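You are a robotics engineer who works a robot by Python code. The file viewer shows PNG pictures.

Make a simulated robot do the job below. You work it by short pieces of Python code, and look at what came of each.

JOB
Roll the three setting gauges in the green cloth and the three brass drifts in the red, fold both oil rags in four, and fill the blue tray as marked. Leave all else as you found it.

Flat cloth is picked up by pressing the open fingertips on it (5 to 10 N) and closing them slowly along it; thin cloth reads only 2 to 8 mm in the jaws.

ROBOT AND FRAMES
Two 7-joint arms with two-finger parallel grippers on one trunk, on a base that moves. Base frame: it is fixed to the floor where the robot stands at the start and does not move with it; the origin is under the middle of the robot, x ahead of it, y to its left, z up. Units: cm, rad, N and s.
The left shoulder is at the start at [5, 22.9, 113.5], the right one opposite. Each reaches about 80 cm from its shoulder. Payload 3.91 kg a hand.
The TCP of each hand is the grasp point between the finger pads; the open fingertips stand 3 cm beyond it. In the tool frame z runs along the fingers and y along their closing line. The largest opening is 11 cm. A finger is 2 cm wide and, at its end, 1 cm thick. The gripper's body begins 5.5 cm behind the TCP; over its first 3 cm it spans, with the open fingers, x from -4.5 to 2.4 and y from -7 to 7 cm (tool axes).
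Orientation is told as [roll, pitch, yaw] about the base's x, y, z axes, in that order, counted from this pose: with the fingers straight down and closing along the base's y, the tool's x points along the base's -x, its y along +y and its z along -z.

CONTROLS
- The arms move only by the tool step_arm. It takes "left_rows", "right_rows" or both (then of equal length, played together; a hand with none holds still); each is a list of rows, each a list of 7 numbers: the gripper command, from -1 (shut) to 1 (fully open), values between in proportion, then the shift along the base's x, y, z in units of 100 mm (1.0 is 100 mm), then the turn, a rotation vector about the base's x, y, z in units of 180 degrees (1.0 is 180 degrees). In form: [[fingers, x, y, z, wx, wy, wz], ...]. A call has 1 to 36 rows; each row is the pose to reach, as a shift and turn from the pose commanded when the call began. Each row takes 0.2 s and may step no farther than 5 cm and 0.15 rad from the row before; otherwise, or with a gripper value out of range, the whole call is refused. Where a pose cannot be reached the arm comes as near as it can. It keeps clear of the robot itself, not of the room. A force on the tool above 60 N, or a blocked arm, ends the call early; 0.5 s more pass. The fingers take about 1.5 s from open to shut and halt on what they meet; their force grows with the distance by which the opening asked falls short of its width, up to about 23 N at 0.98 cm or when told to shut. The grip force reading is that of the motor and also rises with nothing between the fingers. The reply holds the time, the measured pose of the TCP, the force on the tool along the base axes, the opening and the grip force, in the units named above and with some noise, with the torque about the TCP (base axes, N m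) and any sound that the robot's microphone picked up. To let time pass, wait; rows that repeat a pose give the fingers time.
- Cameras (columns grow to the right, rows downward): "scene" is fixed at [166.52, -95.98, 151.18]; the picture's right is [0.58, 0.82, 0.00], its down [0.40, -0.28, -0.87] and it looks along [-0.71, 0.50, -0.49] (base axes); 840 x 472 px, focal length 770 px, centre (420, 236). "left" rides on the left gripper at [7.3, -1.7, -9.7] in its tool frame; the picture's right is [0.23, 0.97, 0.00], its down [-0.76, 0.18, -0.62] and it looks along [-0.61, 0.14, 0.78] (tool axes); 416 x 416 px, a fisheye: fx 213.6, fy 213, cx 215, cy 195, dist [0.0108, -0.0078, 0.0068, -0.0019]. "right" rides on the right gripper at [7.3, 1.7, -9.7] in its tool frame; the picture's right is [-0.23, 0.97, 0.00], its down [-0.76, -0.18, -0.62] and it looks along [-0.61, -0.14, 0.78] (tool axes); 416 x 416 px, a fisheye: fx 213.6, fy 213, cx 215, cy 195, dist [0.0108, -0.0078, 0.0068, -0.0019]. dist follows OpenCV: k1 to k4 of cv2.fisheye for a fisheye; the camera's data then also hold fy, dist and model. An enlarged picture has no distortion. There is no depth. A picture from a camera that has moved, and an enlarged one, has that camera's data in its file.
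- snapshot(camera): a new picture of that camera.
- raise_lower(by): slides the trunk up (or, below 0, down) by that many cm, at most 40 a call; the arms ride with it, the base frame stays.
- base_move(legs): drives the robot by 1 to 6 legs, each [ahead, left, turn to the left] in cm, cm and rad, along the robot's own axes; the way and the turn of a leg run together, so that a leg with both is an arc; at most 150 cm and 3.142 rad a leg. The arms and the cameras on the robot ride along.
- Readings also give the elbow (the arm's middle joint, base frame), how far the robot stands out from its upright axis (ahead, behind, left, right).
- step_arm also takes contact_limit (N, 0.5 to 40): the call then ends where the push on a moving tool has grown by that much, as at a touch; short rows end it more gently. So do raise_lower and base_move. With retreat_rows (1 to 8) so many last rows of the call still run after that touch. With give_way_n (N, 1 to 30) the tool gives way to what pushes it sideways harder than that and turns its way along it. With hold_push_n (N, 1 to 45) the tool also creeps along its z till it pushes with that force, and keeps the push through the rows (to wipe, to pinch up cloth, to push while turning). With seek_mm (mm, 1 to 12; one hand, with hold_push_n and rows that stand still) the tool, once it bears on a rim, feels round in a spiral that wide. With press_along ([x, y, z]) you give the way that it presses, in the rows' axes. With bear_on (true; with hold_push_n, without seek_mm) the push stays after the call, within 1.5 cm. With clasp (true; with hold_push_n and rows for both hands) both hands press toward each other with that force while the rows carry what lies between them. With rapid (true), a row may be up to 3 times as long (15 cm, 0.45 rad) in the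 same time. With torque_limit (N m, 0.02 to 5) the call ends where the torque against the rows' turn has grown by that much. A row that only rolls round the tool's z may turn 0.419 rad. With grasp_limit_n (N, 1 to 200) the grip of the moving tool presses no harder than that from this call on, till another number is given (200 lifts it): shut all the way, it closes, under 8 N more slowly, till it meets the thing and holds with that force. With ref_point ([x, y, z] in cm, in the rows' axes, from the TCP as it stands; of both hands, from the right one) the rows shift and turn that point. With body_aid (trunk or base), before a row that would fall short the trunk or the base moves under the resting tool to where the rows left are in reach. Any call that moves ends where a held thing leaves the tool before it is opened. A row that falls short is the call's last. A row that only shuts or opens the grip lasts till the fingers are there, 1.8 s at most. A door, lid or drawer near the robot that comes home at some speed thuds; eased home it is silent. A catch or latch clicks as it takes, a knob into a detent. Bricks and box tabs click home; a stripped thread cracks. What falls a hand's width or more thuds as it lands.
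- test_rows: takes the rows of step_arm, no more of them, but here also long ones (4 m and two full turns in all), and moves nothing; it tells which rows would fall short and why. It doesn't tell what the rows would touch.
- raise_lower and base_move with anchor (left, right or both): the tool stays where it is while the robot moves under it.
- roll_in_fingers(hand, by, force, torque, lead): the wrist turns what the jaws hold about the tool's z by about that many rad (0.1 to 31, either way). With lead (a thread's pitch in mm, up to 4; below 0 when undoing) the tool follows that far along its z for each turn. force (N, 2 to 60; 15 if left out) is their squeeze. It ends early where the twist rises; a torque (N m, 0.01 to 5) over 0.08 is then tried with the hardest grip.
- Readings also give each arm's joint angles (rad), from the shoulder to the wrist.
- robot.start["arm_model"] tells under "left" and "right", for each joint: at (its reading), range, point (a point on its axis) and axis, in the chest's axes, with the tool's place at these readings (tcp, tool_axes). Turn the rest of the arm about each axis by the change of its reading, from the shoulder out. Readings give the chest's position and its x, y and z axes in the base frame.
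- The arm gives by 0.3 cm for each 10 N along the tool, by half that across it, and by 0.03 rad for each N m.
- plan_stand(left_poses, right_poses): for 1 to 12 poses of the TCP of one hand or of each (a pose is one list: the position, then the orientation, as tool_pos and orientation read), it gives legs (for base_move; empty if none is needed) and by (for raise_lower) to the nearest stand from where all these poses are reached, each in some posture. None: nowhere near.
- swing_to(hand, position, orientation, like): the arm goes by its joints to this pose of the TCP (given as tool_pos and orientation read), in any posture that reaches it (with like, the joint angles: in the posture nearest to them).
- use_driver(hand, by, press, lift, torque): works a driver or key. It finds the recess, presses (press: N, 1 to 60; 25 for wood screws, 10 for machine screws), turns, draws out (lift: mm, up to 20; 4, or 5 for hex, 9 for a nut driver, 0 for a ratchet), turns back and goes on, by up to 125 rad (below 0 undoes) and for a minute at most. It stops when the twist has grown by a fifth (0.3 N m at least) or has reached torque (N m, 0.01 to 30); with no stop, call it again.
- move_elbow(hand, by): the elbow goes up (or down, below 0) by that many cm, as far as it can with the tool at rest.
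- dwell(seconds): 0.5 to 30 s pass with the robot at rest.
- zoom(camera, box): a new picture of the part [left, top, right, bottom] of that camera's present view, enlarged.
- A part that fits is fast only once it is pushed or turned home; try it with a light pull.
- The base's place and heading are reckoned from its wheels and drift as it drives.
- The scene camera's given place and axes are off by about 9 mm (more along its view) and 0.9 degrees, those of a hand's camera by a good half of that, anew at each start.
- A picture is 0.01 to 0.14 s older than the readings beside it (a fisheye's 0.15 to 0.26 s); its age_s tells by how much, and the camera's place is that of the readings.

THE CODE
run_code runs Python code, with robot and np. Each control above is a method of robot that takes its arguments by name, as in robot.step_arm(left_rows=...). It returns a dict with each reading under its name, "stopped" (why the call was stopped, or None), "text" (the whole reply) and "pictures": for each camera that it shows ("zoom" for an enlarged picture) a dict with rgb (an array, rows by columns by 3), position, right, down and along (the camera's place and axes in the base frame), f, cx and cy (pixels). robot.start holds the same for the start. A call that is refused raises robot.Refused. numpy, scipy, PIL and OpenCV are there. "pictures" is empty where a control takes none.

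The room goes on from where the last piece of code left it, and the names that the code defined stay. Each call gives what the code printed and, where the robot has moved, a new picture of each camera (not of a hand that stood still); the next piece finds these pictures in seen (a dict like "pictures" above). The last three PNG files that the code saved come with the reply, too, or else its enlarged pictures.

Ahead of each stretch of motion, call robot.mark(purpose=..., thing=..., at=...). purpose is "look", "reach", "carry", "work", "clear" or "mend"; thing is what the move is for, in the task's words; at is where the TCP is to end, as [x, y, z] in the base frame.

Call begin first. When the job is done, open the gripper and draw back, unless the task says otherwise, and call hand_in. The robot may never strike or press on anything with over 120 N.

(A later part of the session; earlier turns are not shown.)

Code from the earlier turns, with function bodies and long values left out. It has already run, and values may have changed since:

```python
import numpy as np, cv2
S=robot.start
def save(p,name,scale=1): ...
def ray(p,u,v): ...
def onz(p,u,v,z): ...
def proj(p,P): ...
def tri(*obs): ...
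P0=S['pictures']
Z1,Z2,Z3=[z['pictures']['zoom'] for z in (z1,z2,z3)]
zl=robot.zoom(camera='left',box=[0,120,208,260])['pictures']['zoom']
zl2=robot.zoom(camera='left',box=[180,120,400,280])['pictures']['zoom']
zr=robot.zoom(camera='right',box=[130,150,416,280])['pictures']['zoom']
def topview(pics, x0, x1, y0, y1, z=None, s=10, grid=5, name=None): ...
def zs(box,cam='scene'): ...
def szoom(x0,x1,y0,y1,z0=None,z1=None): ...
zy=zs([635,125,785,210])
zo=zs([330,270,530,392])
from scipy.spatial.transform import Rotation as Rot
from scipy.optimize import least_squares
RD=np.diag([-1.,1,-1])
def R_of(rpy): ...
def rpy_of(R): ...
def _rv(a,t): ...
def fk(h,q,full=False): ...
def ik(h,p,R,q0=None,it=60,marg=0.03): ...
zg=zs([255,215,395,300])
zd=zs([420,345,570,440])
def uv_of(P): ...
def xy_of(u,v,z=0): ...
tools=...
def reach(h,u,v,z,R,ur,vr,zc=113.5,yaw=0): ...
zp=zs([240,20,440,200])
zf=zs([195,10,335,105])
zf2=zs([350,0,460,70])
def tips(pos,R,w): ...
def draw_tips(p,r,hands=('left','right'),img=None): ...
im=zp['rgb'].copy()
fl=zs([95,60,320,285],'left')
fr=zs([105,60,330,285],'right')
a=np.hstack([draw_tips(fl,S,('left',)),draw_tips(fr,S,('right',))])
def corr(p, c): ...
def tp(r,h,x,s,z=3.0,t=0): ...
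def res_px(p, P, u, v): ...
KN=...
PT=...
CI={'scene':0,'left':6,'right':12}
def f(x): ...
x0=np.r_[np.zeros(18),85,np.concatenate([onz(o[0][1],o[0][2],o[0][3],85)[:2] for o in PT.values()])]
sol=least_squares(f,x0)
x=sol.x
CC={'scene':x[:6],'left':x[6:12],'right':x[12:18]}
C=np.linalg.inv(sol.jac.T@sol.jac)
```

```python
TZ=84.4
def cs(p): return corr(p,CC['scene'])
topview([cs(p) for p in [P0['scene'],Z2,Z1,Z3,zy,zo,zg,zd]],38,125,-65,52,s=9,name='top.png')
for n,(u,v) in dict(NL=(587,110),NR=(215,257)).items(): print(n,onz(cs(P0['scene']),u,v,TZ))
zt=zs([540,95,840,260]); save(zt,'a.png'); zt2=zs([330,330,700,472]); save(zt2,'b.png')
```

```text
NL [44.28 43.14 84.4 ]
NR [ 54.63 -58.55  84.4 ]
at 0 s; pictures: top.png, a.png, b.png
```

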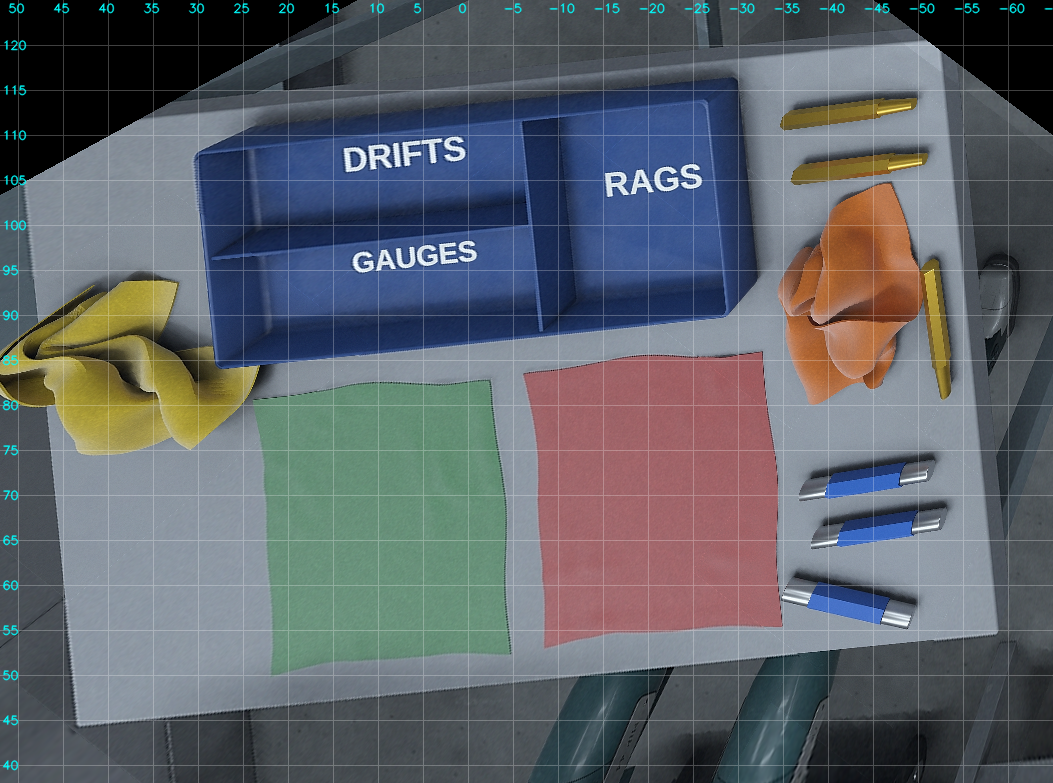

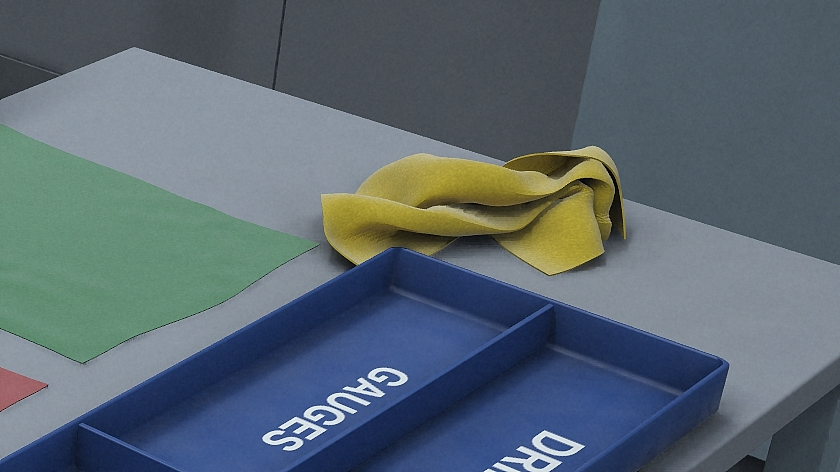

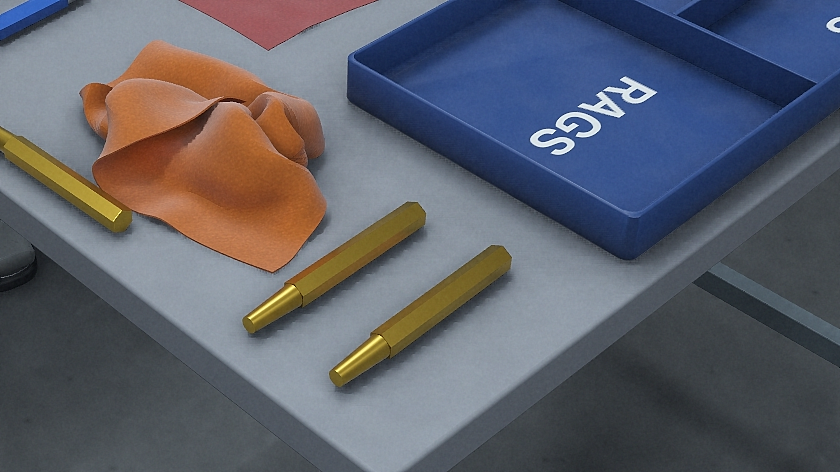

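```python
from scipy.spatial.transform import Slerp
from scipy.interpolate import PchipInterpolator
T0=np.array([49.5,-7.7,0.101])   # table frame in the start base frame
TB=T0.copy()                     # table frame in the reckoned base frame (updated after drives)
def Rz(a): return Rot.from_euler('z',a).as_matrix()
def Ry(a): return Rot.from_euler('y',a).as_matrix()
def Rx(a): return Rot.from_euler('x',a).as_matrix()
def t2b(P,T=None): T=TB if T is None else T; return Rz(T[2])@np.asarray(P,float)+np.r_[T[:2],0]
def b2t(P,T=None): T=TB if T is None else T; return Rz(-T[2])@(np.asarray(P,float)-np.r_[T[:2],0])
def cam_t(p,T):
    q=dict(p);q['position']=b2t(p['position'],T)
    for k in ('right','down','along'): q[k]=Rz(-T[2])@np.asarray(p[k])
    return q
def CS(p): return cam_t(corr(p,CC['scene']),T0)
def CH(p,h): return cam_t(corr(p,CC[h]),TB)
SC=CS(P0['scene'])
def ori(yaw=0,lean=0,leandir=0):
    # fingers down, turned by yaw; then the hand's body leans by 'lean' toward heading leandir (table axes)
    ax=np.array([-np.sin(leandir),np.cos(leandir),0]); return Rot.from_rotvec(ax*lean).as_matrix()@Rz(yaw)@RD
def szoom(u0,u1,v0,v1,h=3):
    pts=np.array([[u,v,z] for u in (u0,u1) for v in (v0,v1) for z in (TZ,TZ+h)])
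    uv=proj(SC,pts); a=uv.min(0);b=uv.max(0)
    return CS(zs([max(0,a[0]),max(0,a[1]),min(840,b[0]+1),min(472,b[1]+1)]))
for k,(p,a,b) in tools.items():
    A=onz(CS(p),*a,TZ+.9);B=onz(CS(p),*b,TZ+.9);print(k,'len %.1f'%np.linalg.norm(A-B),'mid',(A+B)/2,'ang',np.arctan2(*(B-A)[1::-1]))
for n,(p,u,v) in dict(rNR=(Z3,40,256),rNL=(Z3,287,159),rFL=(Z3,553,285),rFR=(Z3,299,413),gNR=(Z3,316,145),gNL=(Z3,513,66),gFL=(Z3,780,168),gFR=(Z3,583,266)).items():
    print(n,onz(CS(p),u,v,TZ))
for n,(u,v) in dict(NRb=(239,333),FRb=(449,452),FLb=(766,219)).items(): print(n,onz(CS(Z2),u,v,TZ))
print([onz(CS(Z2),u,v,TZ+3.5) for (u,v) in ((239,303),(451,421),(773,190),(573,120),(383,227),(585,321),(482,271),(667,155))])
ST=S
def tst(h,poses,stand,zc=0,show=True):
    # poses (table frame) as seen from a stand (u,v,yaw); tested on the robot where it is now
    x,y,hd=ST['robot x, y, heading']; rows=[]
    p0=np.array(ST[h+'_tool_pos']);R0=R_of(ST[h+'_orientation'])
    for P,R in poses:
        q=Rz(hd-stand[2])@(np.asarray(P,float)-np.r_[stand[:2],zc])+np.array([x,y,0]);Rq=Rz(hd-stand[2])@R
        rows.append([0,*((q-p0)/10),*(Rot.from_matrix(Rq@R0.T).as_rotvec()/np.pi)])
    return rows
H=np.pi/2; zt_=TZ+3
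st=(-19,13,0)
R_=[((7,-36,zt_),ori(H-.3)),((19,-40,zt_),ori(H)),((22,0,zt_+8),ori(H)),((24,15,zt_),ori(H)),((31,7,zt_),ori(H)),((19,7,zt_+2),ori(H,-.7)),((6,7,zt_),ori(H)),((22,7,zt_+15),ori(H,.2)),((33,7,zt_+2),ori(H,.5)),((22,15,zt_),ori(H)),((46,7,zt_),ori(H,-.45))]
L_=[((10,20,zt_+15),ori(-.7)),((15,30,zt_+15),ori(-H)),((15,35,zt_+15),ori(-H)),((15,35,zt_+15),ori(-H)),((31,23,zt_),ori(-H)),((19,23,zt_+2),ori(-H,-.7)),((6,23,zt_),ori(-H)),((22,23,zt_+15),ori(-H,.2)),((33,23,zt_+2),ori(-H,.5)),((15,35,zt_+15),ori(-H)),((15,35,zt_+15),ori(-H))]
for zc in (0,10):
    r=robot.test_rows(left_rows=tst('left',L_,st,zc),right_rows=tst('right',R_,st,zc));print(zc,r['text'])
```

```text
g1 len 14.0 mid [  6.4  -36.21  85.3 ] ang 1.2397737319600264
g2 len 14.0 mid [ 14.22 -40.37  85.3 ] ang 1.6191427136373042
g3 len 14.0 mid [ 19.56 -39.55  85.3 ] ang 1.6214666450400945
d2 len 14.0 mid [ 53.88 -42.36  85.3 ] ang 1.5805181209715466
d3 len 14.1 mid [ 59.94 -41.77  85.3 ] ang 1.5884188678177387
d1 len 14.1 mid [ 35.16 -48.86  85.3 ] ang 0.030014745346669123
rNR [  3.16 -27.69  84.4 ]
rNL [ 3.58 -1.16 84.4 ]
rFL [34.05 -2.06 84.4 ]
rFR [ 33.64 -28.45  84.4 ]
gNR [ 3.23  2.71 84.4 ]
gNL [ 3.34 29.36 84.4 ]
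gFL [34.21 28.09 84.4 ]
gFR [33.71  1.98 84.4 ]
NRb [ 41.65 -28.7   84.4 ]
FRb [ 64.3  -28.46  84.4 ]
FLb [64.35 25.21 84.4 ]
[array([ 41.88, -29.06,  87.9 ]), array([ 64.47, -29.05,  87.9 ]), array([64.4 , 24.93, 87.9 ]), array([41.68, 24.99, 87.9 ]), array([42.16, -9.33, 87.9 ]), array([64.13, -9.52, 87.9 ]), array([53.39, -9.13, 87.9 ]), array([53.22, 24.51, 87.9 ])]
0 left hand would fall short: row 2, 3, 4, 5, 6, 8, 9, 10, 11 (row 2: joint 6, 7 at its end (1 is at the shoulder); short by 2.3 cm and 0.175 rad; another posture of the arm reaches the last pose; with body_aid the robot looks for a place from which the rows are in reach)
right hand would fall short: row 1, 2, 3, 4, 5, 6, 8, 9, 10, 11 (row 1: joint 7 at its end (1 is at the shoulder); short by 16.2 cm and 0.855 rad; another posture of the arm reaches the last pose; with body_aid the robot looks for a place from which the rows are in reach)
10 left hand would fall short: row 2, 3, 4, 5, 6, 8, 9, 10, 11 (row 2: joint 7 at its end (1 is at the shoulder); short by 2.7 cm and 0.209 rad; another posture of the arm reaches the last pose; with body_aid the robot looks for a place from which the rows are in reach)
right hand would fall short: row 1, 2, 3, 4, 5, 6, 8, 9, 10, 11 (row 1: joint 7 at its end (1 is at the shoulder); short by 22.3 cm and 0.873 rad; another posture of the arm reaches the last pose; with body_aid the robot looks for a place from which the rows are in reach)
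at 0 s; pictures: scene
```

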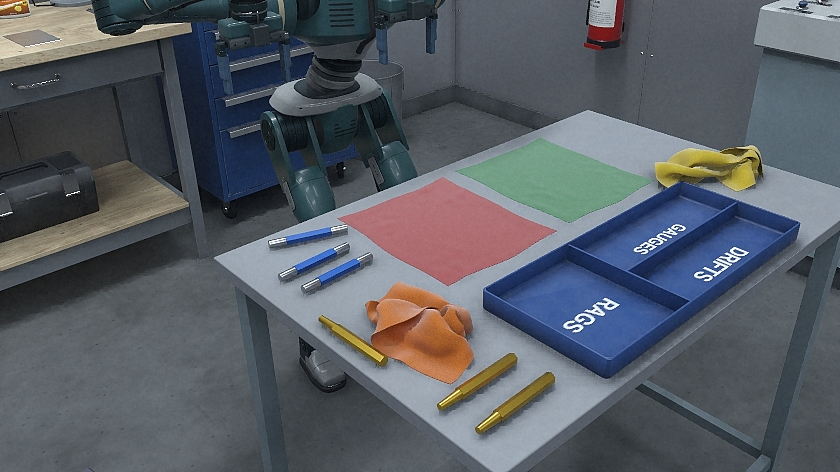

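```python
def tst(h,poses,stand,zc=0):
    x,y,hd=ST['robot x, y, heading']; rows=[]
    p0=np.array(ST[h+'_tool_pos']);R0=R_of(ST[h+'_orientation'])
    for P,R in poses:
        q=Rz(hd-stand[2])@(np.asarray(P,float)-np.r_[stand[:2],zc])+np.array([x,y,0]);Rq=Rz(hd-stand[2])@R
        rows.append([0,*((q-p0)/10),*(Rot.from_matrix(Rq@R0.T).as_rotvec()/np.pi)])
    return rows
for sep in (11,10):
  for us in (-19,-23):
    st=(us,13,0);vr,vl=15.5-sep,15.5+sep
    R_=[((7,-36,zt_),ori(-H-.33)),((19,-40,zt_),ori(-H)),((22,0,zt_+8),ori(-H)),((24,15,zt_),ori(-H)),((31,vr,zt_),ori(-H)),((19,vr,zt_+2),ori(-H,-.7)),((6,vr,zt_),ori(-H)),((22,vr,zt_+15),ori(-H,.2)),((33,vr,zt_+2),ori(-H,.5)),((22,15,zt_),ori(-H)),((46,7,zt_),ori(-H,-.45))]
    L_=[((10,20,zt_+15),ori(.7)),((15,30,zt_+15),ori(H)),((15,42,zt_+15),ori(H)),((15,42,zt_+15),ori(H)),((31,vl,zt_),ori(H)),((19,vl,zt_+2),ori(H,-.7)),((6,vl,zt_),ori(H)),((22,vl,zt_+15),ori(H,.2)),((33,vl,zt_+2),ori(H,.5)),((15,42,zt_+15),ori(H)),((15,42,zt_+15),ori(H))]
    for zc in (0,12):
        r=robot.test_rows(left_rows=tst('left',L_,st,zc),right_rows=tst('right',R_,st,zc));print(sep,us,zc,r['text'])
```

```text
11 -19 0 every row is in reach
11 -19 12 every row is in reach
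11 -23 0 right hand would fall short: row 9 (row 9: joint 4 at its end (1 is at the shoulder); short by 0.9 cm and 0.017 rad; another posture of the arm reaches the last pose; with body_aid the robot looks for a place from which the rows are in reach)
11 -23 12 left hand would fall short: row 9 (row 9: the arm is stretched; short by 2.2 cm and 0.035 rad; another posture of the arm reaches the last pose; with body_aid the robot looks for a place from which the rows are in reach)
right hand would fall short: row 9, 10, 11 (row 9: joint 4 at its end (1 is at the shoulder); short by 3.1 cm and 0.052 rad; the last pose is in reach with the trunk moved by -5.0 cm; with body_aid the robot looks for a place from which the rows are in reach)
10 -19 0 every row is in reach
10 -19 12 every row is in reach
10 -23 0 right hand would fall short: row 9 (row 9: the arm is stretched; short by 1.1 cm and 0.017 rad; another posture of the arm reaches the last pose; with body_aid the robot looks for a place from which the rows are in reach)
10 -23 12 left hand would fall short: row 9 (row 9: the arm is stretched; short by 2.3 cm and 0.035 rad; another posture of the arm reaches the last pose; with body_aid the robot looks for a place from which the rows are in reach)
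right hand would fall short: row 9, 10, 11 (row 9: the arm is stretched; short by 3.2 cm and 0.052 rad; the last pose is in reach with the trunk moved by -5.0 cm; with body_aid the robot looks for a place from which the rows are in reach)
at 0 s; pictures: scene
```

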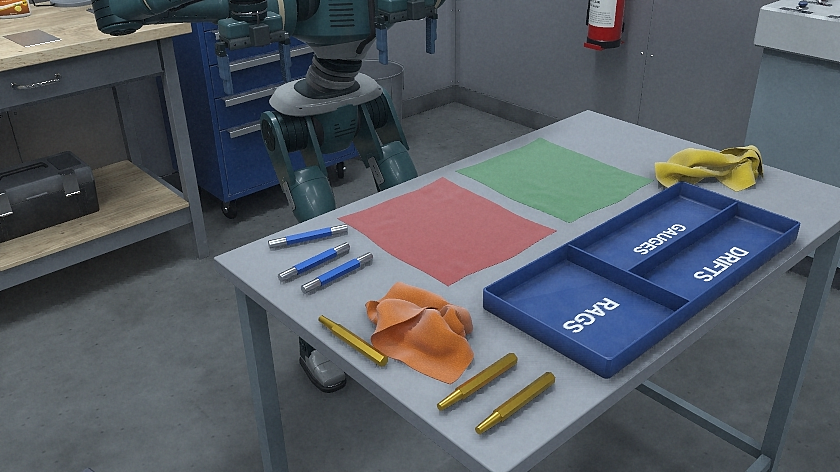

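```python
def upd(r):
    global ST
    ST={**ST,**{k:v for k,v in r.items() if k not in('pictures',)}}; return r
def pose(h): return b2t(ST[h+'_tool_pos']),Rz(-TB[2])@R_of(ST[h+'_orientation'])
def mark(purpose,thing,P): robot.mark(purpose=purpose,thing=thing,at=[round(float(a),1) for a in t2b(P)])
def leg_to(u,v,yaw):
    x,y,hd=ST['robot x, y, heading']; G=t2b([u,v,0]); th=TB[2]+yaw-hd
    d=Rz(-hd-th/2)@(G-np.array([x,y,0])); k=1 if abs(th)<1e-4 else (th/2)/np.sin(th/2)
    return [float(d[0]*k),float(d[1]*k),float(th)]
leg=leg_to(-19,13,0);print(leg)
mark('reach','setting gauge',(6.4,-36.2,TZ+3.3))
r=upd(robot.base_move(legs=[leg]));print(r['text'])
```

```text
[29.66426657206125, 2.0751974171546306, 0.099]
time_s: 2.3
left_tool_pos: [64.75, 3.18, 106.87]
left_orientation: [0.009, 0.005, 0.096]
left_wrist_force: [0.1, -0.1, 0.2]
left_ft_torque: [0.02, 0.02, 0.01]
left_grip_width: 10.99
left_finger_force: 0.0
left_joint angles: [1.829, 0.161, -1.435, 1.754, -1.281, 1.702, -1.508]
left_elbow: [61.87, 32.7, 121.61]
right_tool_pos: [64.19, -30.08, 106.96]
right_orientation: [0.002, -0.002, 0.101]
right_wrist_force: [0.1, 0.5, -0.2]
right_ft_torque: [-0.07, 0.01, 0.0]
right_grip_width: 10.99
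right_finger_force: 0.1
right_joint angles: [2.676, 1.484, -2.258, 2.164, -1.264, 1.861, -2.454]
right_elbow: [42.7, -49.0, 116.7]
trunk travel left (down, up): [-35.5, 14.8]
robot x, y, heading: [29.82, 3.79, 0.093]
stands out: [41.0, 30.0, 31.0, 60.0]
chest position: [29.65, 3.64, 113.47]
chest axes: [[0.9956, 0.094, -0.0003], [-0.094, 0.9956, 0.0], [0.0003, 0.0, 1.0]]
at 2 s; pictures: scene, right, left
```

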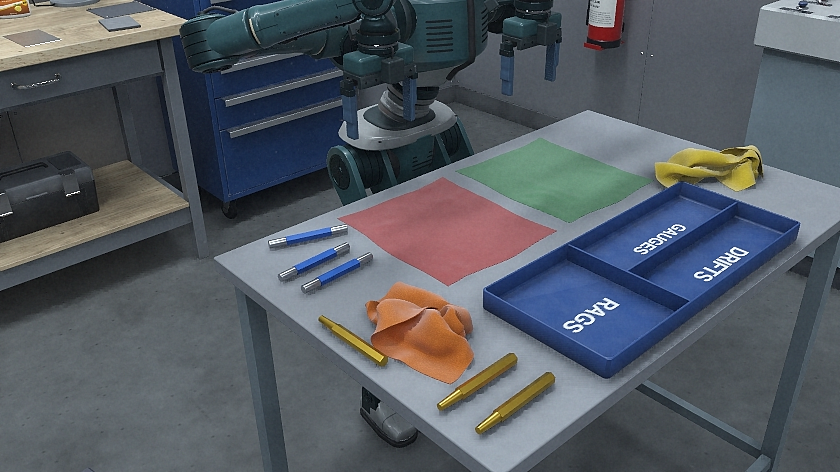

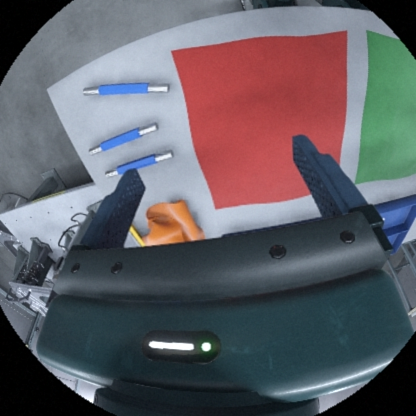

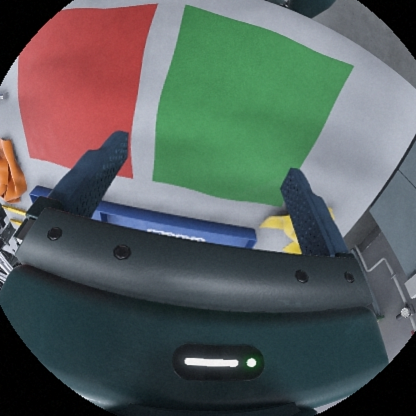

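```python
S1=dict(ST); L1,R1=seen['left'],seen['right']
zf3=zs([325,40,435,130]); zf4=zs([480,20,580,105])
def draw_tips_t(p,hands=('left','right')):
    im=np.ascontiguousarray(p['rgb']).astype(np.uint8).copy()
    for h in hands:
        P,R=pose(h)
        for t in tips(P,R,ST[h+'_grip_width']):
            cv2.polylines(im,[np.round(proj(p,t)*16).astype(np.int32)],True,(255,0,255),1,cv2.LINE_AA,4)
    return im
save(np.vstack([draw_tips_t(CS(zf3)),draw_tips_t(CS(zf4))]),'a.png')
save(np.hstack([L1['rgb'],R1['rgb']]),'b.png',2.4)
```

```text
at 2 s; pictures: a.png, b.png
```

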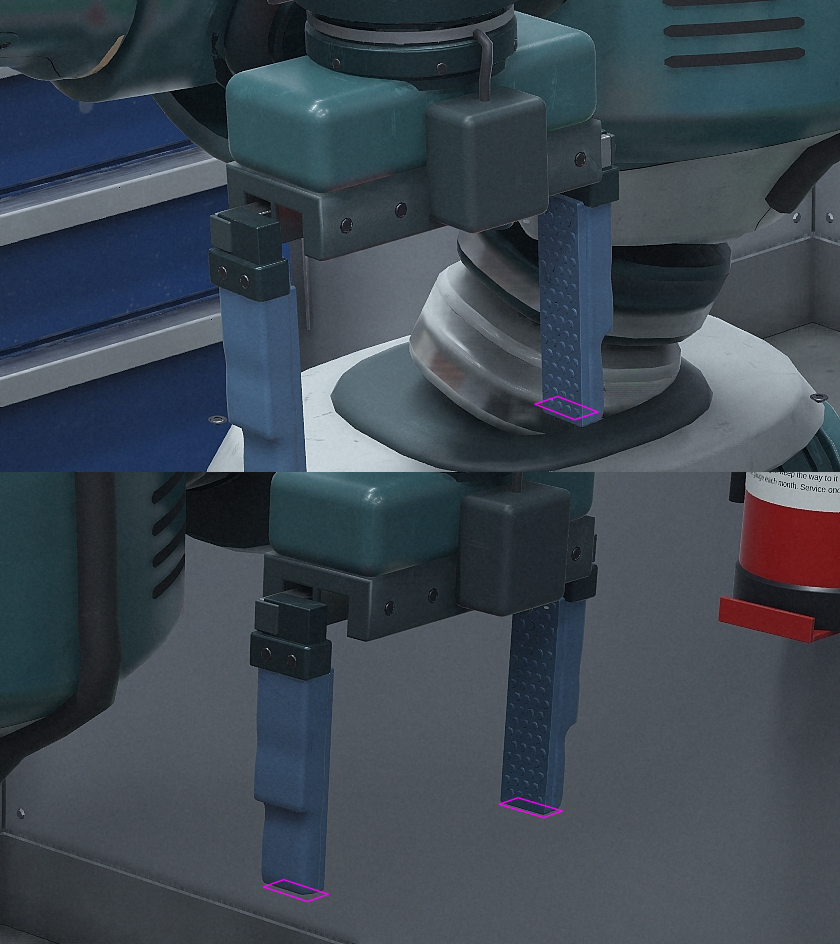

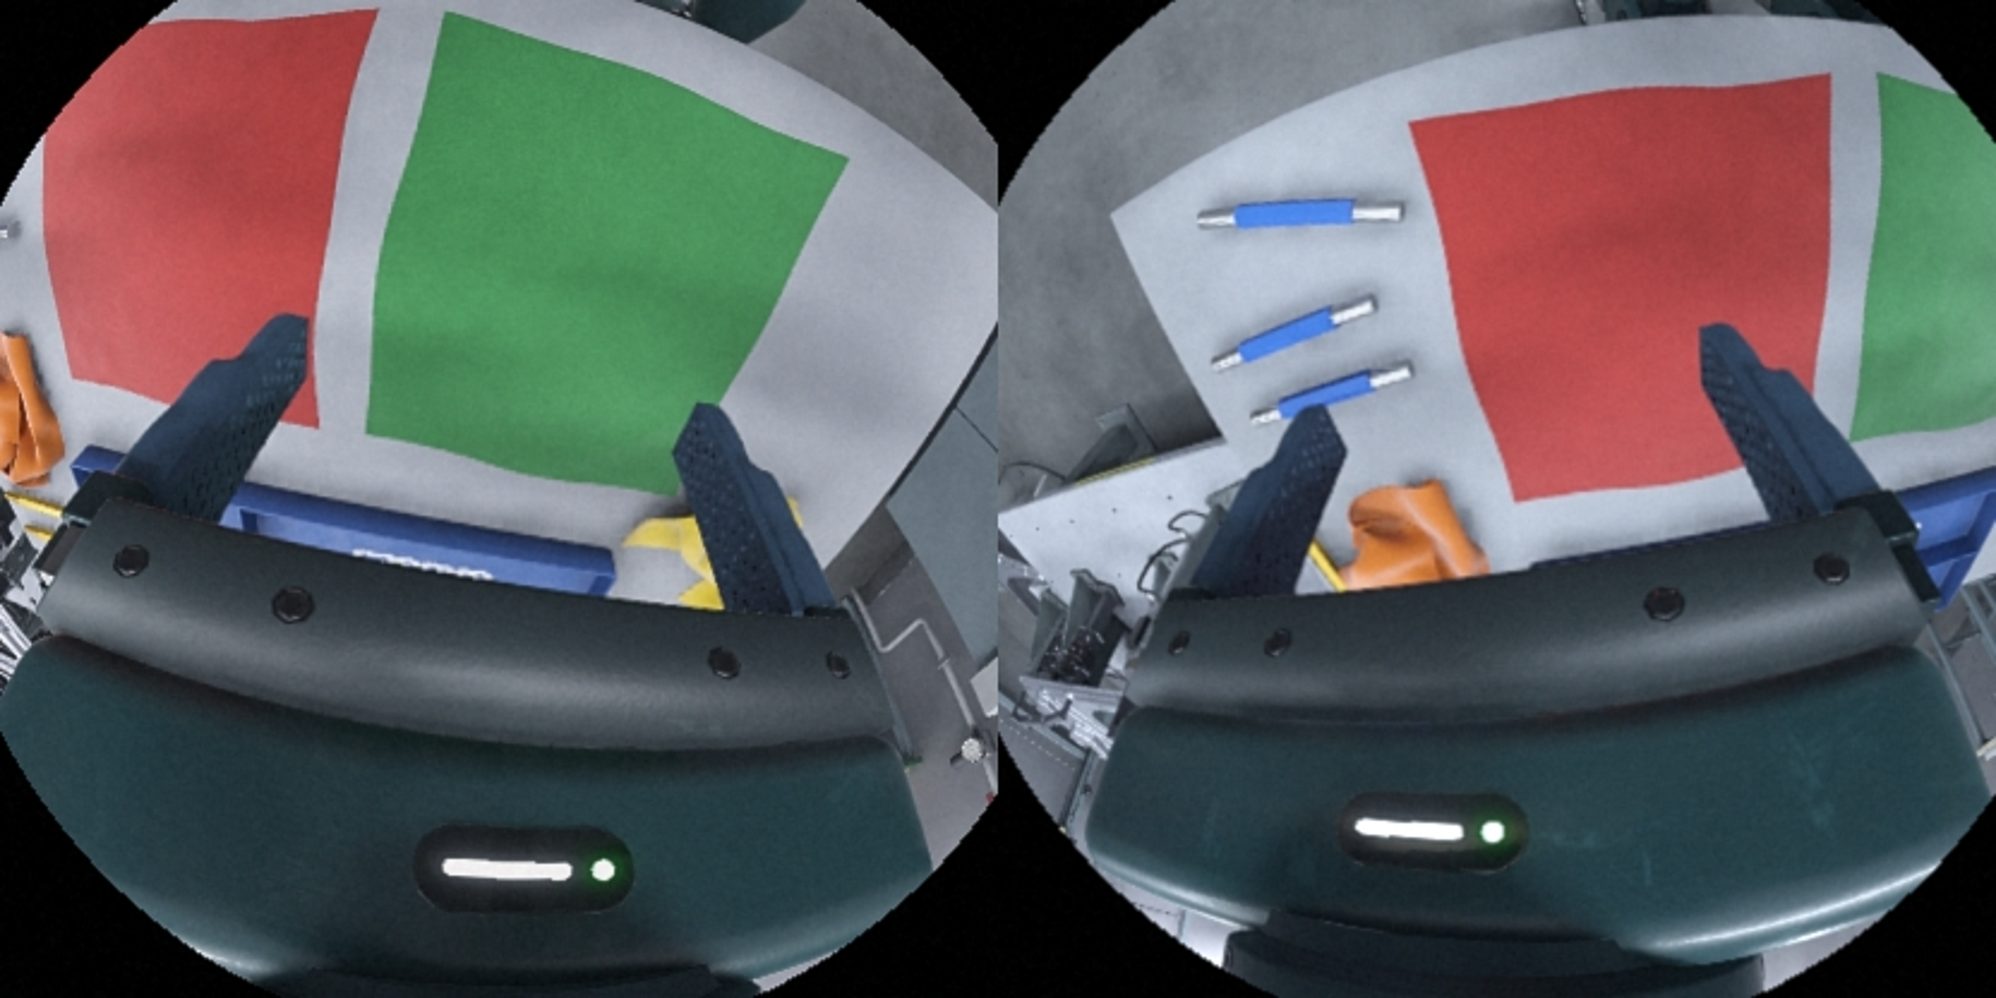

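```python
def px(a,b,o=0,s=2.4): return ((a-o+.5)/s-.5,(b+.5)/s-.5)
O=998.4
PT2={k:[(c,p,u,v,0) for c,p,u,v in o] for k,o in PT.items()}
PT2.update(gNL=[('scene',Z3,513,66,0)],gFR=[('scene',Z3,583,266,0)],rFL=[('scene',Z3,553,285,0)],rFR=[('scene',Z3,299,413,0)])
for k,(a,b) in dict(rNL=(379,9),gNR=(444,11),gNL=(850,158),gFR=(366,434),rFL=(319,428),rFR=(72,378)).items(): PT2[k].append(('left',L1,*px(a,b),1))
for k,(a,b) in dict(rNR=(1408,122),rNL=(1831,73),gNR=(1877,72),rFR=(1515,502),gFR=(1852,441),tNR=(1111,215)).items(): PT2[k].append(('right',R1,*px(a,b,O),1))
KN2=[(c,p,P,u,v,0,('right' if p is zf else 'left')) for c,p,P,u,v in KN]
KN2+=[('scene',zf3,tp(S1,'right',-1,1),583,426,1,'right'),('scene',zf3,tp(S1,'right',1,1),544,414,1,'right'),
('scene',zf4,tp(S1,'left',-1,1),545,816-472,1,'left'),('scene',zf4,tp(S1,'left',1,1),501,802-472,1,'left'),('scene',zf4,tp(S1,'left',-1,-1),322,891-472,1,'left')]
def drift(P,d): c=np.array([30,3,0.]); return Rz(d[2])@(P-c)+c+np.r_[d[:2],0]
def f(x):
    r=[];d=x[19:22];off={'left':x[22:25],'right':x[25:28]}
    for c,p,P,u,v,s,h in KN2:
        if c=='scene':
            P=P+off[h]
            if s: P=drift(P,d)
        r+=list(res_px(corr(p,x[CI[c]:CI[c]+6]),P,u,v)/(0.12 if c=='scene' else 0.07))
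    for i,(k,obs) in enumerate(PT2.items()):
        P=np.r_[x[28+2*i:30+2*i],x[18]]
        for c,p,u,v,s in obs:
            q=corr(p,x[CI[c]:CI[c]+6])
            if c!='scene':
                q['position']=q['position']+off[c]
                if s:
                    q['position']=drift(q['position'],d)
                    for a in ('right','down','along'): q[a]=Rz(d[2])@q[a]
            r+=list(res_px(q,P,u,v)/(0.12 if c=='scene' else 0.25))
    r+=list(x[:3]/[0.6,0.6,1.0])+list(x[3:6]/0.012)+list(d/[1,1,0.02])+list(x[22:28]/0.25)
    for o in (6,12): r+=list(x[o:o+3]/0.4)+list(x[o+3:o+6]/0.007)
    return np.array(r)
x0=np.r_[x[:19],np.zeros(9),np.concatenate([onz(cs(o[0][1]),o[0][2],o[0][3],TZ)[:2] for o in PT2.values()])]
sol=least_squares(f,x0);x2=sol.x
with np.printoptions(precision=4): print(sol.cost,x2[:6],x2[6:12],x2[12:18],'z',x2[18],'drift',x2[19:22],'off',x2[22:28],sep='\n')
C=np.linalg.inv(sol.jac.T@sol.jac);print('sd z',np.sqrt(C[18,18]))
```

```text
27.99858672722832
[ 0.194  -0.7178  1.4131 -0.0062  0.0063  0.0208]
[ 0.3896  0.0352  0.7935 -0.0085 -0.0012 -0.0154]
[ 0.228   0.065   0.2369  0.0006 -0.0075 -0.0052]
z
84.65385556864629
drift
[-0.3275  0.0388  0.0004]
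off
[-0.0191 -0.3252  0.1473  0.1125  0.2183 -0.2131]
sd z 0.21259887865426397
at 2 s; pictures: none, as the robot has not moved
```

```python
CC={'scene':x2[:6],'left':x2[6:12],'right':x2[12:18]}; TZ=84.65
TB=T0-np.r_[x2[19:21],x2[21]]; SC=CS(P0['scene'])
OFF={'left':Rz(-TB[2])@x2[22:25],'right':Rz(-TB[2])@x2[25:28]}
def pose(h): return b2t(ST[h+'_tool_pos'])+OFF[h],Rz(-TB[2])@R_of(ST[h+'_orientation'])
def CH(p,h):
    q=cam_t(corr(p,CC[h]),TB); q['position']=q['position']+OFF[h]; return q
GW={'left':11.0,'right':11.0}   # last opening asked
def torow(h,P,R,w,P0_=None,R0_=None):
    if P0_ is None: P0_,R0_=pose(h)
    A=Rz(TB[2])
    return [float(np.clip(w/5.5-1,-1,1)),*map(float,A@(P-P0_)/10),*map(float,A@Rot.from_matrix(R@R0_.T).as_rotvec()/np.pi)]
def plan(wps,v=4.0,wv=0.125,ein=2,eout=3,hold=0,lin=False):
    hs=list(wps);K=len(wps[hs[0]]);D={}
    for h in hs:
        P,R=pose(h);Ps=[P];Rs=[R];Ws=[GW[h]]
        for wp in wps[h]:
            Ps.append(Ps[-1] if wp[0] is None else np.asarray(wp[0],float));Rs.append(Rs[-1] if wp[1] is None else wp[1]);Ws.append(Ws[-1] if len(wp)<3 or wp[2] is None else wp[2])
        D[h]=(np.array(Ps),Rs,np.array(Ws,float))
    vs=np.broadcast_to(v,(K,))
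    c=np.array([max(max(np.linalg.norm(D[h][0][i+1]-D[h][0][i])/vs[i],Rot.from_matrix(D[h][1][i+1]@D[h][1][i].T).magnitude()/wv,0.3) for h in hs) for i in range(K)])
    s=np.r_[0,np.cumsum(c)];n=int(np.ceil(s[-1]+(ein+eout)/2))
    while True:
        k=np.arange(n)+.5;sp=np.minimum(1,np.minimum(k/max(ein,1e-6),(n-k)/max(eout,1e-6)));t=np.cumsum(sp);t=np.clip(t/t[-1]*s[-1],0,s[-1]);out={};ok=True
        for h in hs:
            Ps,Rs,Ws=D[h]
            P=np.stack([np.interp(t,s,Ps[:,j]) for j in range(3)],1) if lin or K==1 else PchipInterpolator(s,Ps)(t)
            R=Slerp(s,Rot.from_matrix(np.array(Rs)))(t).as_matrix();W=np.interp(t,s,Ws)
            if np.linalg.norm(np.diff(np.vstack([Ps[0],P]),axis=0),axis=1).max()>4.8: ok=False
            out[h]=[(P[i],R[i],W[i]) for i in range(n)]+[(P[-1],R[-1],W[-1])]*hold
        if ok: return out
        n+=1
def brief(r):
    print('stopped:',r['stopped'],'t',r.get('time_s'))
    for h in ('left','right'):
        P,R=pose(h);print(' ',h,P,'rpy',rpy_of(R),'w',ST[h+'_grip_width'],'gf',ST[h+'_finger_force'],'F',ST[h+'_wrist_force'],'elb z',ST[h+'_elbow'][2])
    for l in r['text'].split('\n'):
        if not l.startswith(('left_','right_','time_s','trunk travel','robot x','stands out','chest')): print('  |',l)
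def run(path,test=True,quiet=False,**kw):
    n=len(next(iter(path.values())));i=0
    if test:
        idx=np.unique(np.linspace(0,n-1,min(n,36)).round().astype(int))
        t=robot.test_rows(**{h+'_rows':[torow(h,*path[h][j]) for j in idx] for h in path})['text']
        if 'every row is in reach' not in t: print('NOT RUN:',t); raise RuntimeError('reach')
    while i<n:
        m=min(36,n-i) if n-i<=36 else int(np.ceil((n-i)/np.ceil((n-i)/36)))
        r=upd(getattr(robot,'step_arm')(**{h+'_rows':[torow(h,*q) for q in path[h][i:i+m]] for h in path},**kw))
        for h in path: GW[h]=path[h][i+m-1][2]
        i+=m
        if r['stopped']: break
    if not quiet or r['stopped']: brief(r)
    return r
def move(left=None,right=None,v=4.0,wv=0.125,ein=2,eout=3,hold=0,lin=False,**kw):
    return run(plan({h:w for h,w in (('left',left),('right',right)) if w is not None},v,wv,ein,eout,hold,lin),**kw)
def grip(left=None,right=None,n=1,**kw):
    rows={}
    for h,w in (('left',left),('right',right)):
        if w is not None: rows[h+'_rows']=[[float(w/5.5-1),0,0,0,0,0,0]]*n; GW[h]=w
    r=upd(robot.step_arm(**rows,**kw));brief(r);return r
TL={}
for k,(p,a,b) in tools.items():
    A=onz(CS(p),*a,TZ+.9);B=onz(CS(p),*b,TZ+.9);TL[k]=((A+B)/2,np.arctan2(*(B-A)[1::-1]));print(k,'len %.1f'%np.linalg.norm(A-B),TL[k])
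for n,(p,u,v) in dict(rNR=(Z3,40,256),rNL=(Z3,287,159),rFL=(Z3,553,285),rFR=(Z3,299,413),gNR=(Z3,316,145),gNL=(Z3,513,66),gFL=(Z3,780,168),gFR=(Z3,583,266)).items():
    print(n,onz(CS(p),u,v,TZ))
c,a=TL['g1'];Rg=ori(a-np.pi)
mark('reach','setting gauge',(c[0],c[1],TZ+3.3))
move(right=[((c[0]+1,c[1]+2,TZ+13),ori(a-np.pi+.25),5.5),((c[0],c[1],TZ+6.5),Rg,5.0)],left=[((22,37,105),ori(H-.25),6),((23,41,103),ori(H),5)])
```

```text
g1 len 13.9 (array([  6.27, -36.03,  85.55]), np.float64(1.241780036239477))
g2 len 13.9 (array([ 14.  , -40.13,  85.55]), np.float64(1.6201043127788508))
g3 len 13.9 (array([ 19.27, -39.3 ,  85.55]), np.float64(1.622427718355577))
d2 len 13.9 (array([ 53.21, -42.01,  85.55]), np.float64(1.5815595552319193))
d3 len 13.9 (array([ 59.21, -41.41,  85.55]), np.float64(1.5894501500455225))
d1 len 14.0 (array([ 34.7 , -48.48,  85.55]), np.float64(0.03234645464841305))
rNR [  3.05 -27.6   84.65]
rNL [ 3.43 -1.33 84.65]
rFL [33.55 -2.12 84.65]
rFR [ 33.17 -28.26  84.65]
gNR [ 3.09  2.5  84.65]
gNL [ 3.17 28.88 84.65]
gFL [33.68 27.75 84.65]
gFR [33.2   1.88 84.65]
stopped: None t 6.4
  left [ 23.01  41.01 103.03] rpy [0.   0.   1.57] w 5.05 gf 0.0 F [-0.5, -0.1, 0.3] elb z 117.21
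  right [  6.25 -36.07  91.16] rpy [-0.   0.  -1.9] w 5.05 gf 0.1 F [0.1, -0.3, -0.1] elb z 108.32
  | left joints allow a turn about the tool's z of: [2.269, -3.665]
  | right joints allow a turn about the tool's z of: [4.014, -1.92]
at 6 s; pictures: scene, right, left
```

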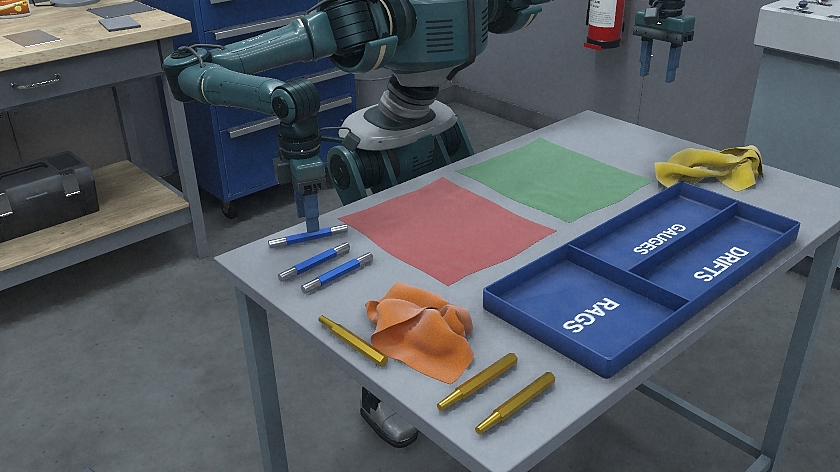

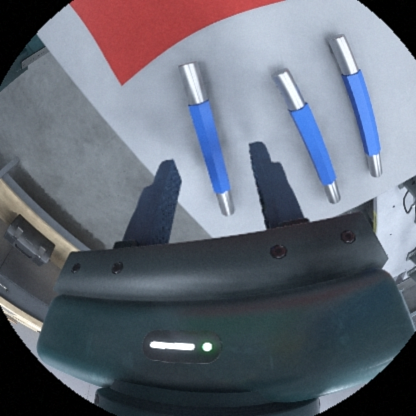

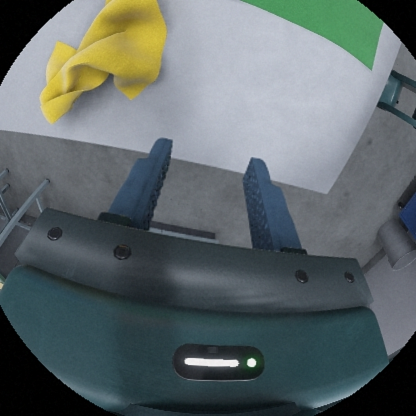

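```python
p=CH(seen['right'],'right')
topview(p,-2,24,-52,-26,z=TZ+.9,s=25,grid=2,name='a.png')
for a,b in (((189,67),(229,213)),((283,72),(335,202)),((339,38),(377,175))):
    A=onz(p,*a,TZ+.9);B=onz(p,*b,TZ+.9);print((A+B)/2,np.linalg.norm(A-B),np.arctan2(*(A-B)[1::-1]))
q=szoom(0,14,-44,-28,8);save(draw_tips_t(q),'b.png')
YL0=CH(seen['left'],'left'); YLz=CH(zs([20,0,190,140],'left'),'left'); save(YLz,'c.png',2)
```

```text
[  5.86 -36.36  85.55] 13.636025031624767 1.2428971070848074
[ 13.64 -40.45  85.55] 14.061296530347201 1.5961645437676444
[ 18.93 -39.68  85.55] 13.896223239035006 1.6122551793460256
at 6 s; pictures: a.png, b.png, c.png
```

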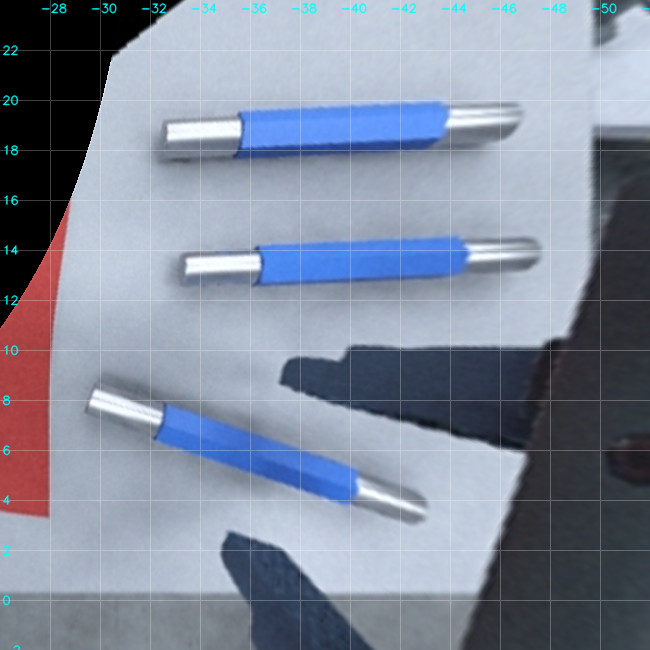

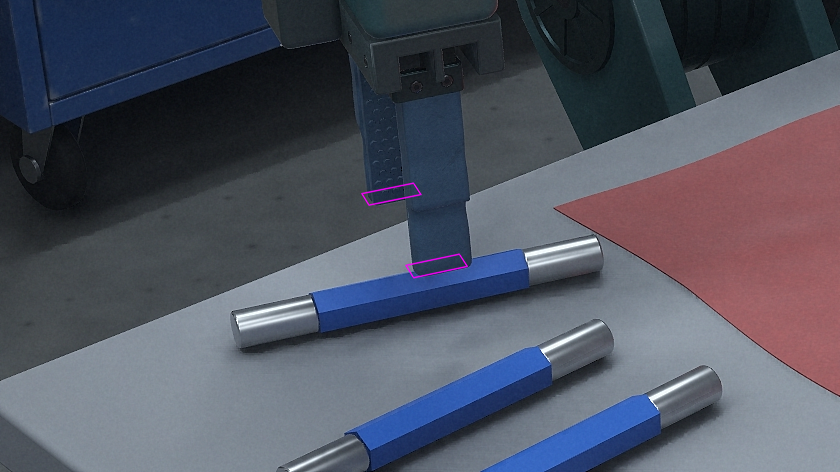

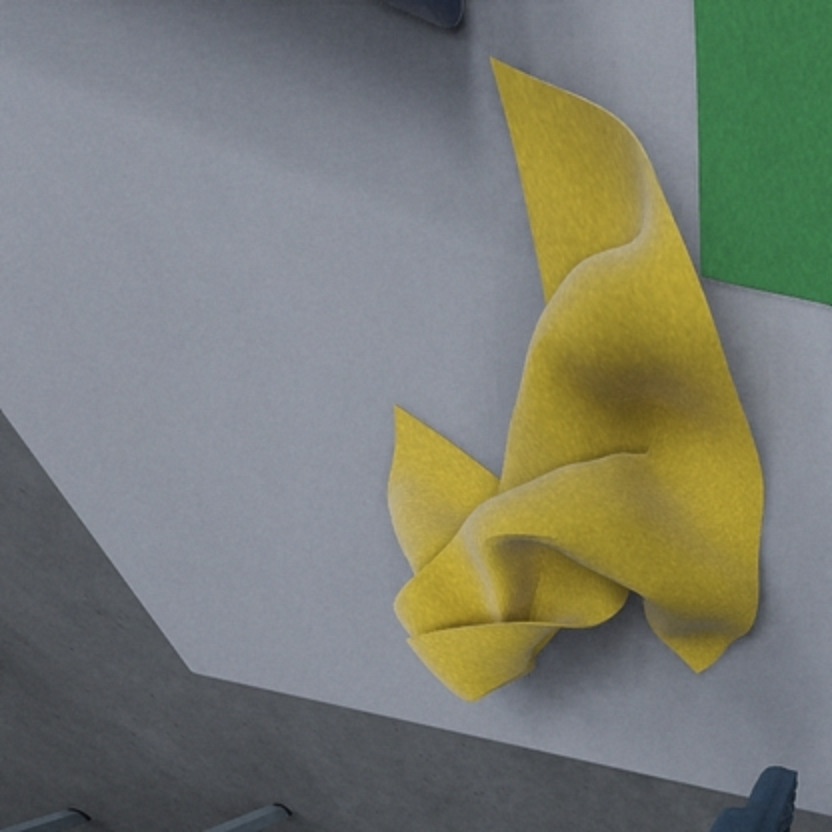

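```python
g=np.array([6.1,-36.15,TZ+3.25])
r=move(right=[(g,Rg,4.0)],v=1.2,contact_limit=4)
if not r['stopped']: grip(right=0)
q=szoom(0,14,-44,-28,8);save(draw_tips_t(q),'b.png')
```

```text
stopped: None t 8.4
  left [ 23.01  41.02 103.03] rpy [-0.    0.    1.57] w 5.05 gf 0.0 F [-0.5, -0.1, 0.3] elb z 117.21
  right [  6.14 -36.12  87.87] rpy [ 0.   0.  -1.9] w 4.02 gf 0.1 F [-0.1, 0.0, -0.1] elb z 108.72
  | right joints allow a turn about the tool's z of: [4.189, -1.92]
stopped: None t 9.4
  left [ 23.01  41.02 103.03] rpy [-0.    0.    1.57] w 5.05 gf 0.1 F [-0.5, -0.3, 0.3] elb z 117.21
  right [  6.17 -36.13  87.9 ] rpy [ 0.   0.  -1.9] w 1.62 gf 22.8 F [0.3, 0.4, -0.2] elb z 108.72
  | right joints allow a turn about the tool's z of: [4.189, -1.92]
at 9 s; pictures: scene, right, b.png
```

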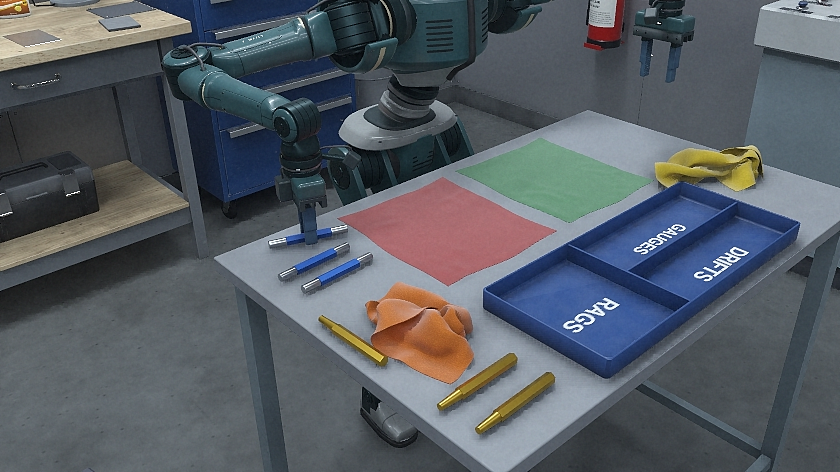

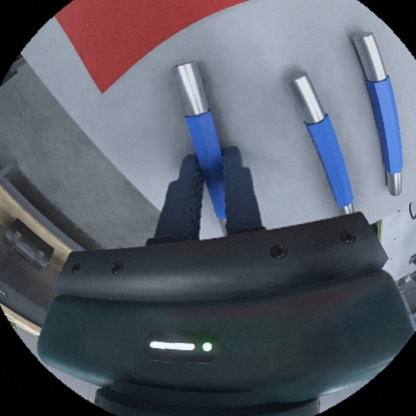

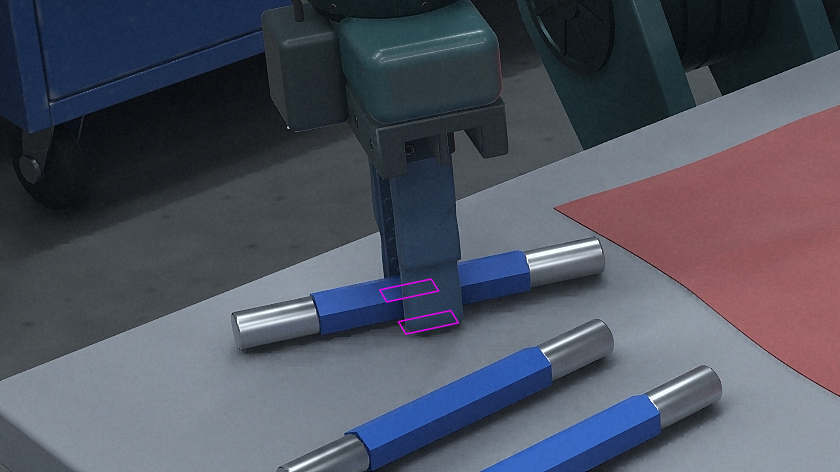

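```python
Rc=ori(-H-0.02)
def carry_to(h,P,R,lift=6.0,end=0.8,v=4.0):
    P0_,R0_=pose(h);P=np.asarray(P,float);d=P-P0_;d[2]=0;L=np.linalg.norm(d);e=d/L;k=min(3.5,L/4)
    wp=[(P0_+[0,0,lift*.55]+e*0.3,R0_),(P0_+[0,0,lift]+e*k*1.3,None),(P+[0,0,lift]-e*k*1.3,R),(P+[0,0,lift*.55]-e*0.3,R),(P+[0,0,end],R)]
    return wp
tg=np.array([25.6,14.8,TZ+3.3])
mark('carry','setting gauge',tg)
r=move(right=carry_to('right',tg,Rc),v=[2.5,3.5,4.3,3.5,2.0],hold=2)
r=move(right=[(tg-[0,0,0.15],Rc)],v=0.5,contact_limit=3)
q=szoom(16,34,2,28,5);save(draw_tips_t(q),'b.png')
```

```text
stopped: None t 13.7
  left [ 23.02  41.02 103.03] rpy [-0.    0.    1.57] w 5.05 gf 0.0 F [-0.5, 0.0, 0.1] elb z 117.1
  right [25.6  14.86 88.74] rpy [ 0.    0.   -1.59] w 1.62 gf 22.7 F [-0.1, 0.4, -1.7] elb z 116.5
  | right joints allow a turn about the tool's z of: [3.491, -2.793]
stopped: stopped in row 5 (right hand): the force on the tool changed by as much as was asked; the commanded pose now lies on the row's line, as far along as the tool got t 15.1
  left [ 23.01  41.02 103.02] rpy [0.   0.   1.57] w 5.05 gf 0.1 F [-0.3, -0.2, 0.0] elb z 117.1
  right [25.55 14.73 88.25] rpy [ 0.    0.   -1.59] w 1.62 gf 22.6 F [0.1, 0.3, -2.2] elb z 116.3
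  | right joints allow a turn about the tool's z of: [3.491, -2.793]
  | stopped in row 5 (right hand): the force on the tool changed by as much as was asked; the commanded pose now lies on the row's line, as far along as the tool got
at 15 s; pictures: scene, right, b.png
```

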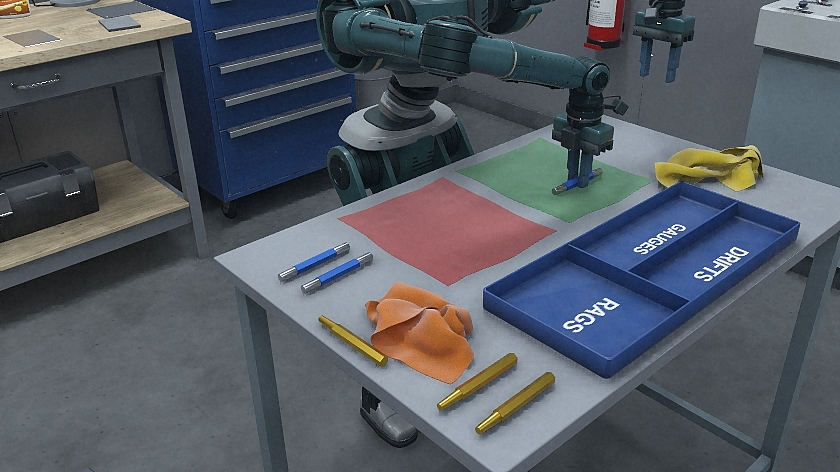

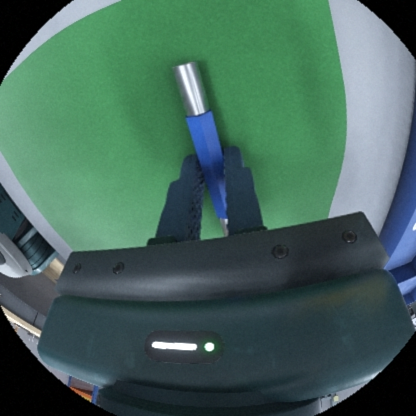

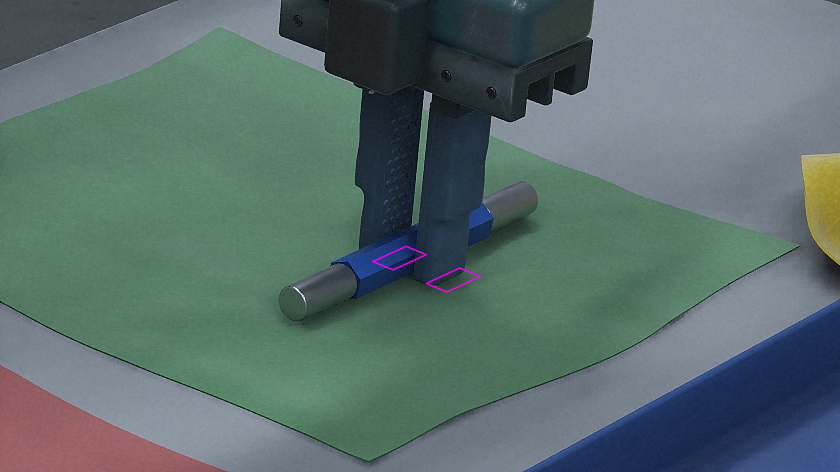

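```python
def fetch(h,c,a,rel=2.3,w=4.0,lift=6.0,thing='setting gauge',zg=3.25,R=None):
    P0_,R0_=pose(h)
    mark('clear',thing,P0_+[0,0,3])
    grip(**{h:rel},quiet=True)
    R=ori(a-np.pi) if R is None else R;g=np.array([c[0],c[1],TZ+zg]);d=g-P0_;d[2]=0;e=d/np.linalg.norm(d)
    mark('reach',thing,g)
    return move(**{h:[(P0_+[0,0,lift*.5],R0_,rel),(P0_+[0,0,lift]+e*4.5,None,rel+.5),(g+[0,0,lift]-e*4.5,R,w),(g+[0,0,lift*.5],R,w),(g,R,w)]},v=[2.5,3.5,4.3,3.5,1.6])
def grip(left=None,right=None,n=1,quiet=False,**kw):
    rows={}
    for h,w in (('left',left),('right',right)):
        if w is not None: rows[h+'_rows']=[[float(w/5.5-1),0,0,0,0,0,0]]*n; GW[h]=w
    r=upd(robot.step_arm(**rows,**kw))
    if not quiet or r['stopped']: brief(r)
    return r
r=fetch('right',(13.85,-40.25),1.61)
q=szoom(16,34,2,28,5);save(q,'b.png')
```

```text
stopped: None t 20.0
  left [ 23.01  41.02 103.03] rpy [-0.    0.    1.57] w 5.05 gf 0.0 F [-0.2, -0.4, 0.1] elb z 117.1
  right [ 13.83 -40.26  87.86] rpy [ 0.   -0.   -1.54] w 4.02 gf 0.1 F [0.2, 0.3, -0.5] elb z 111.7
  | right joints allow a turn about the tool's z of: [4.538, -1.396]
at 20 s; pictures: scene, right, b.png
```

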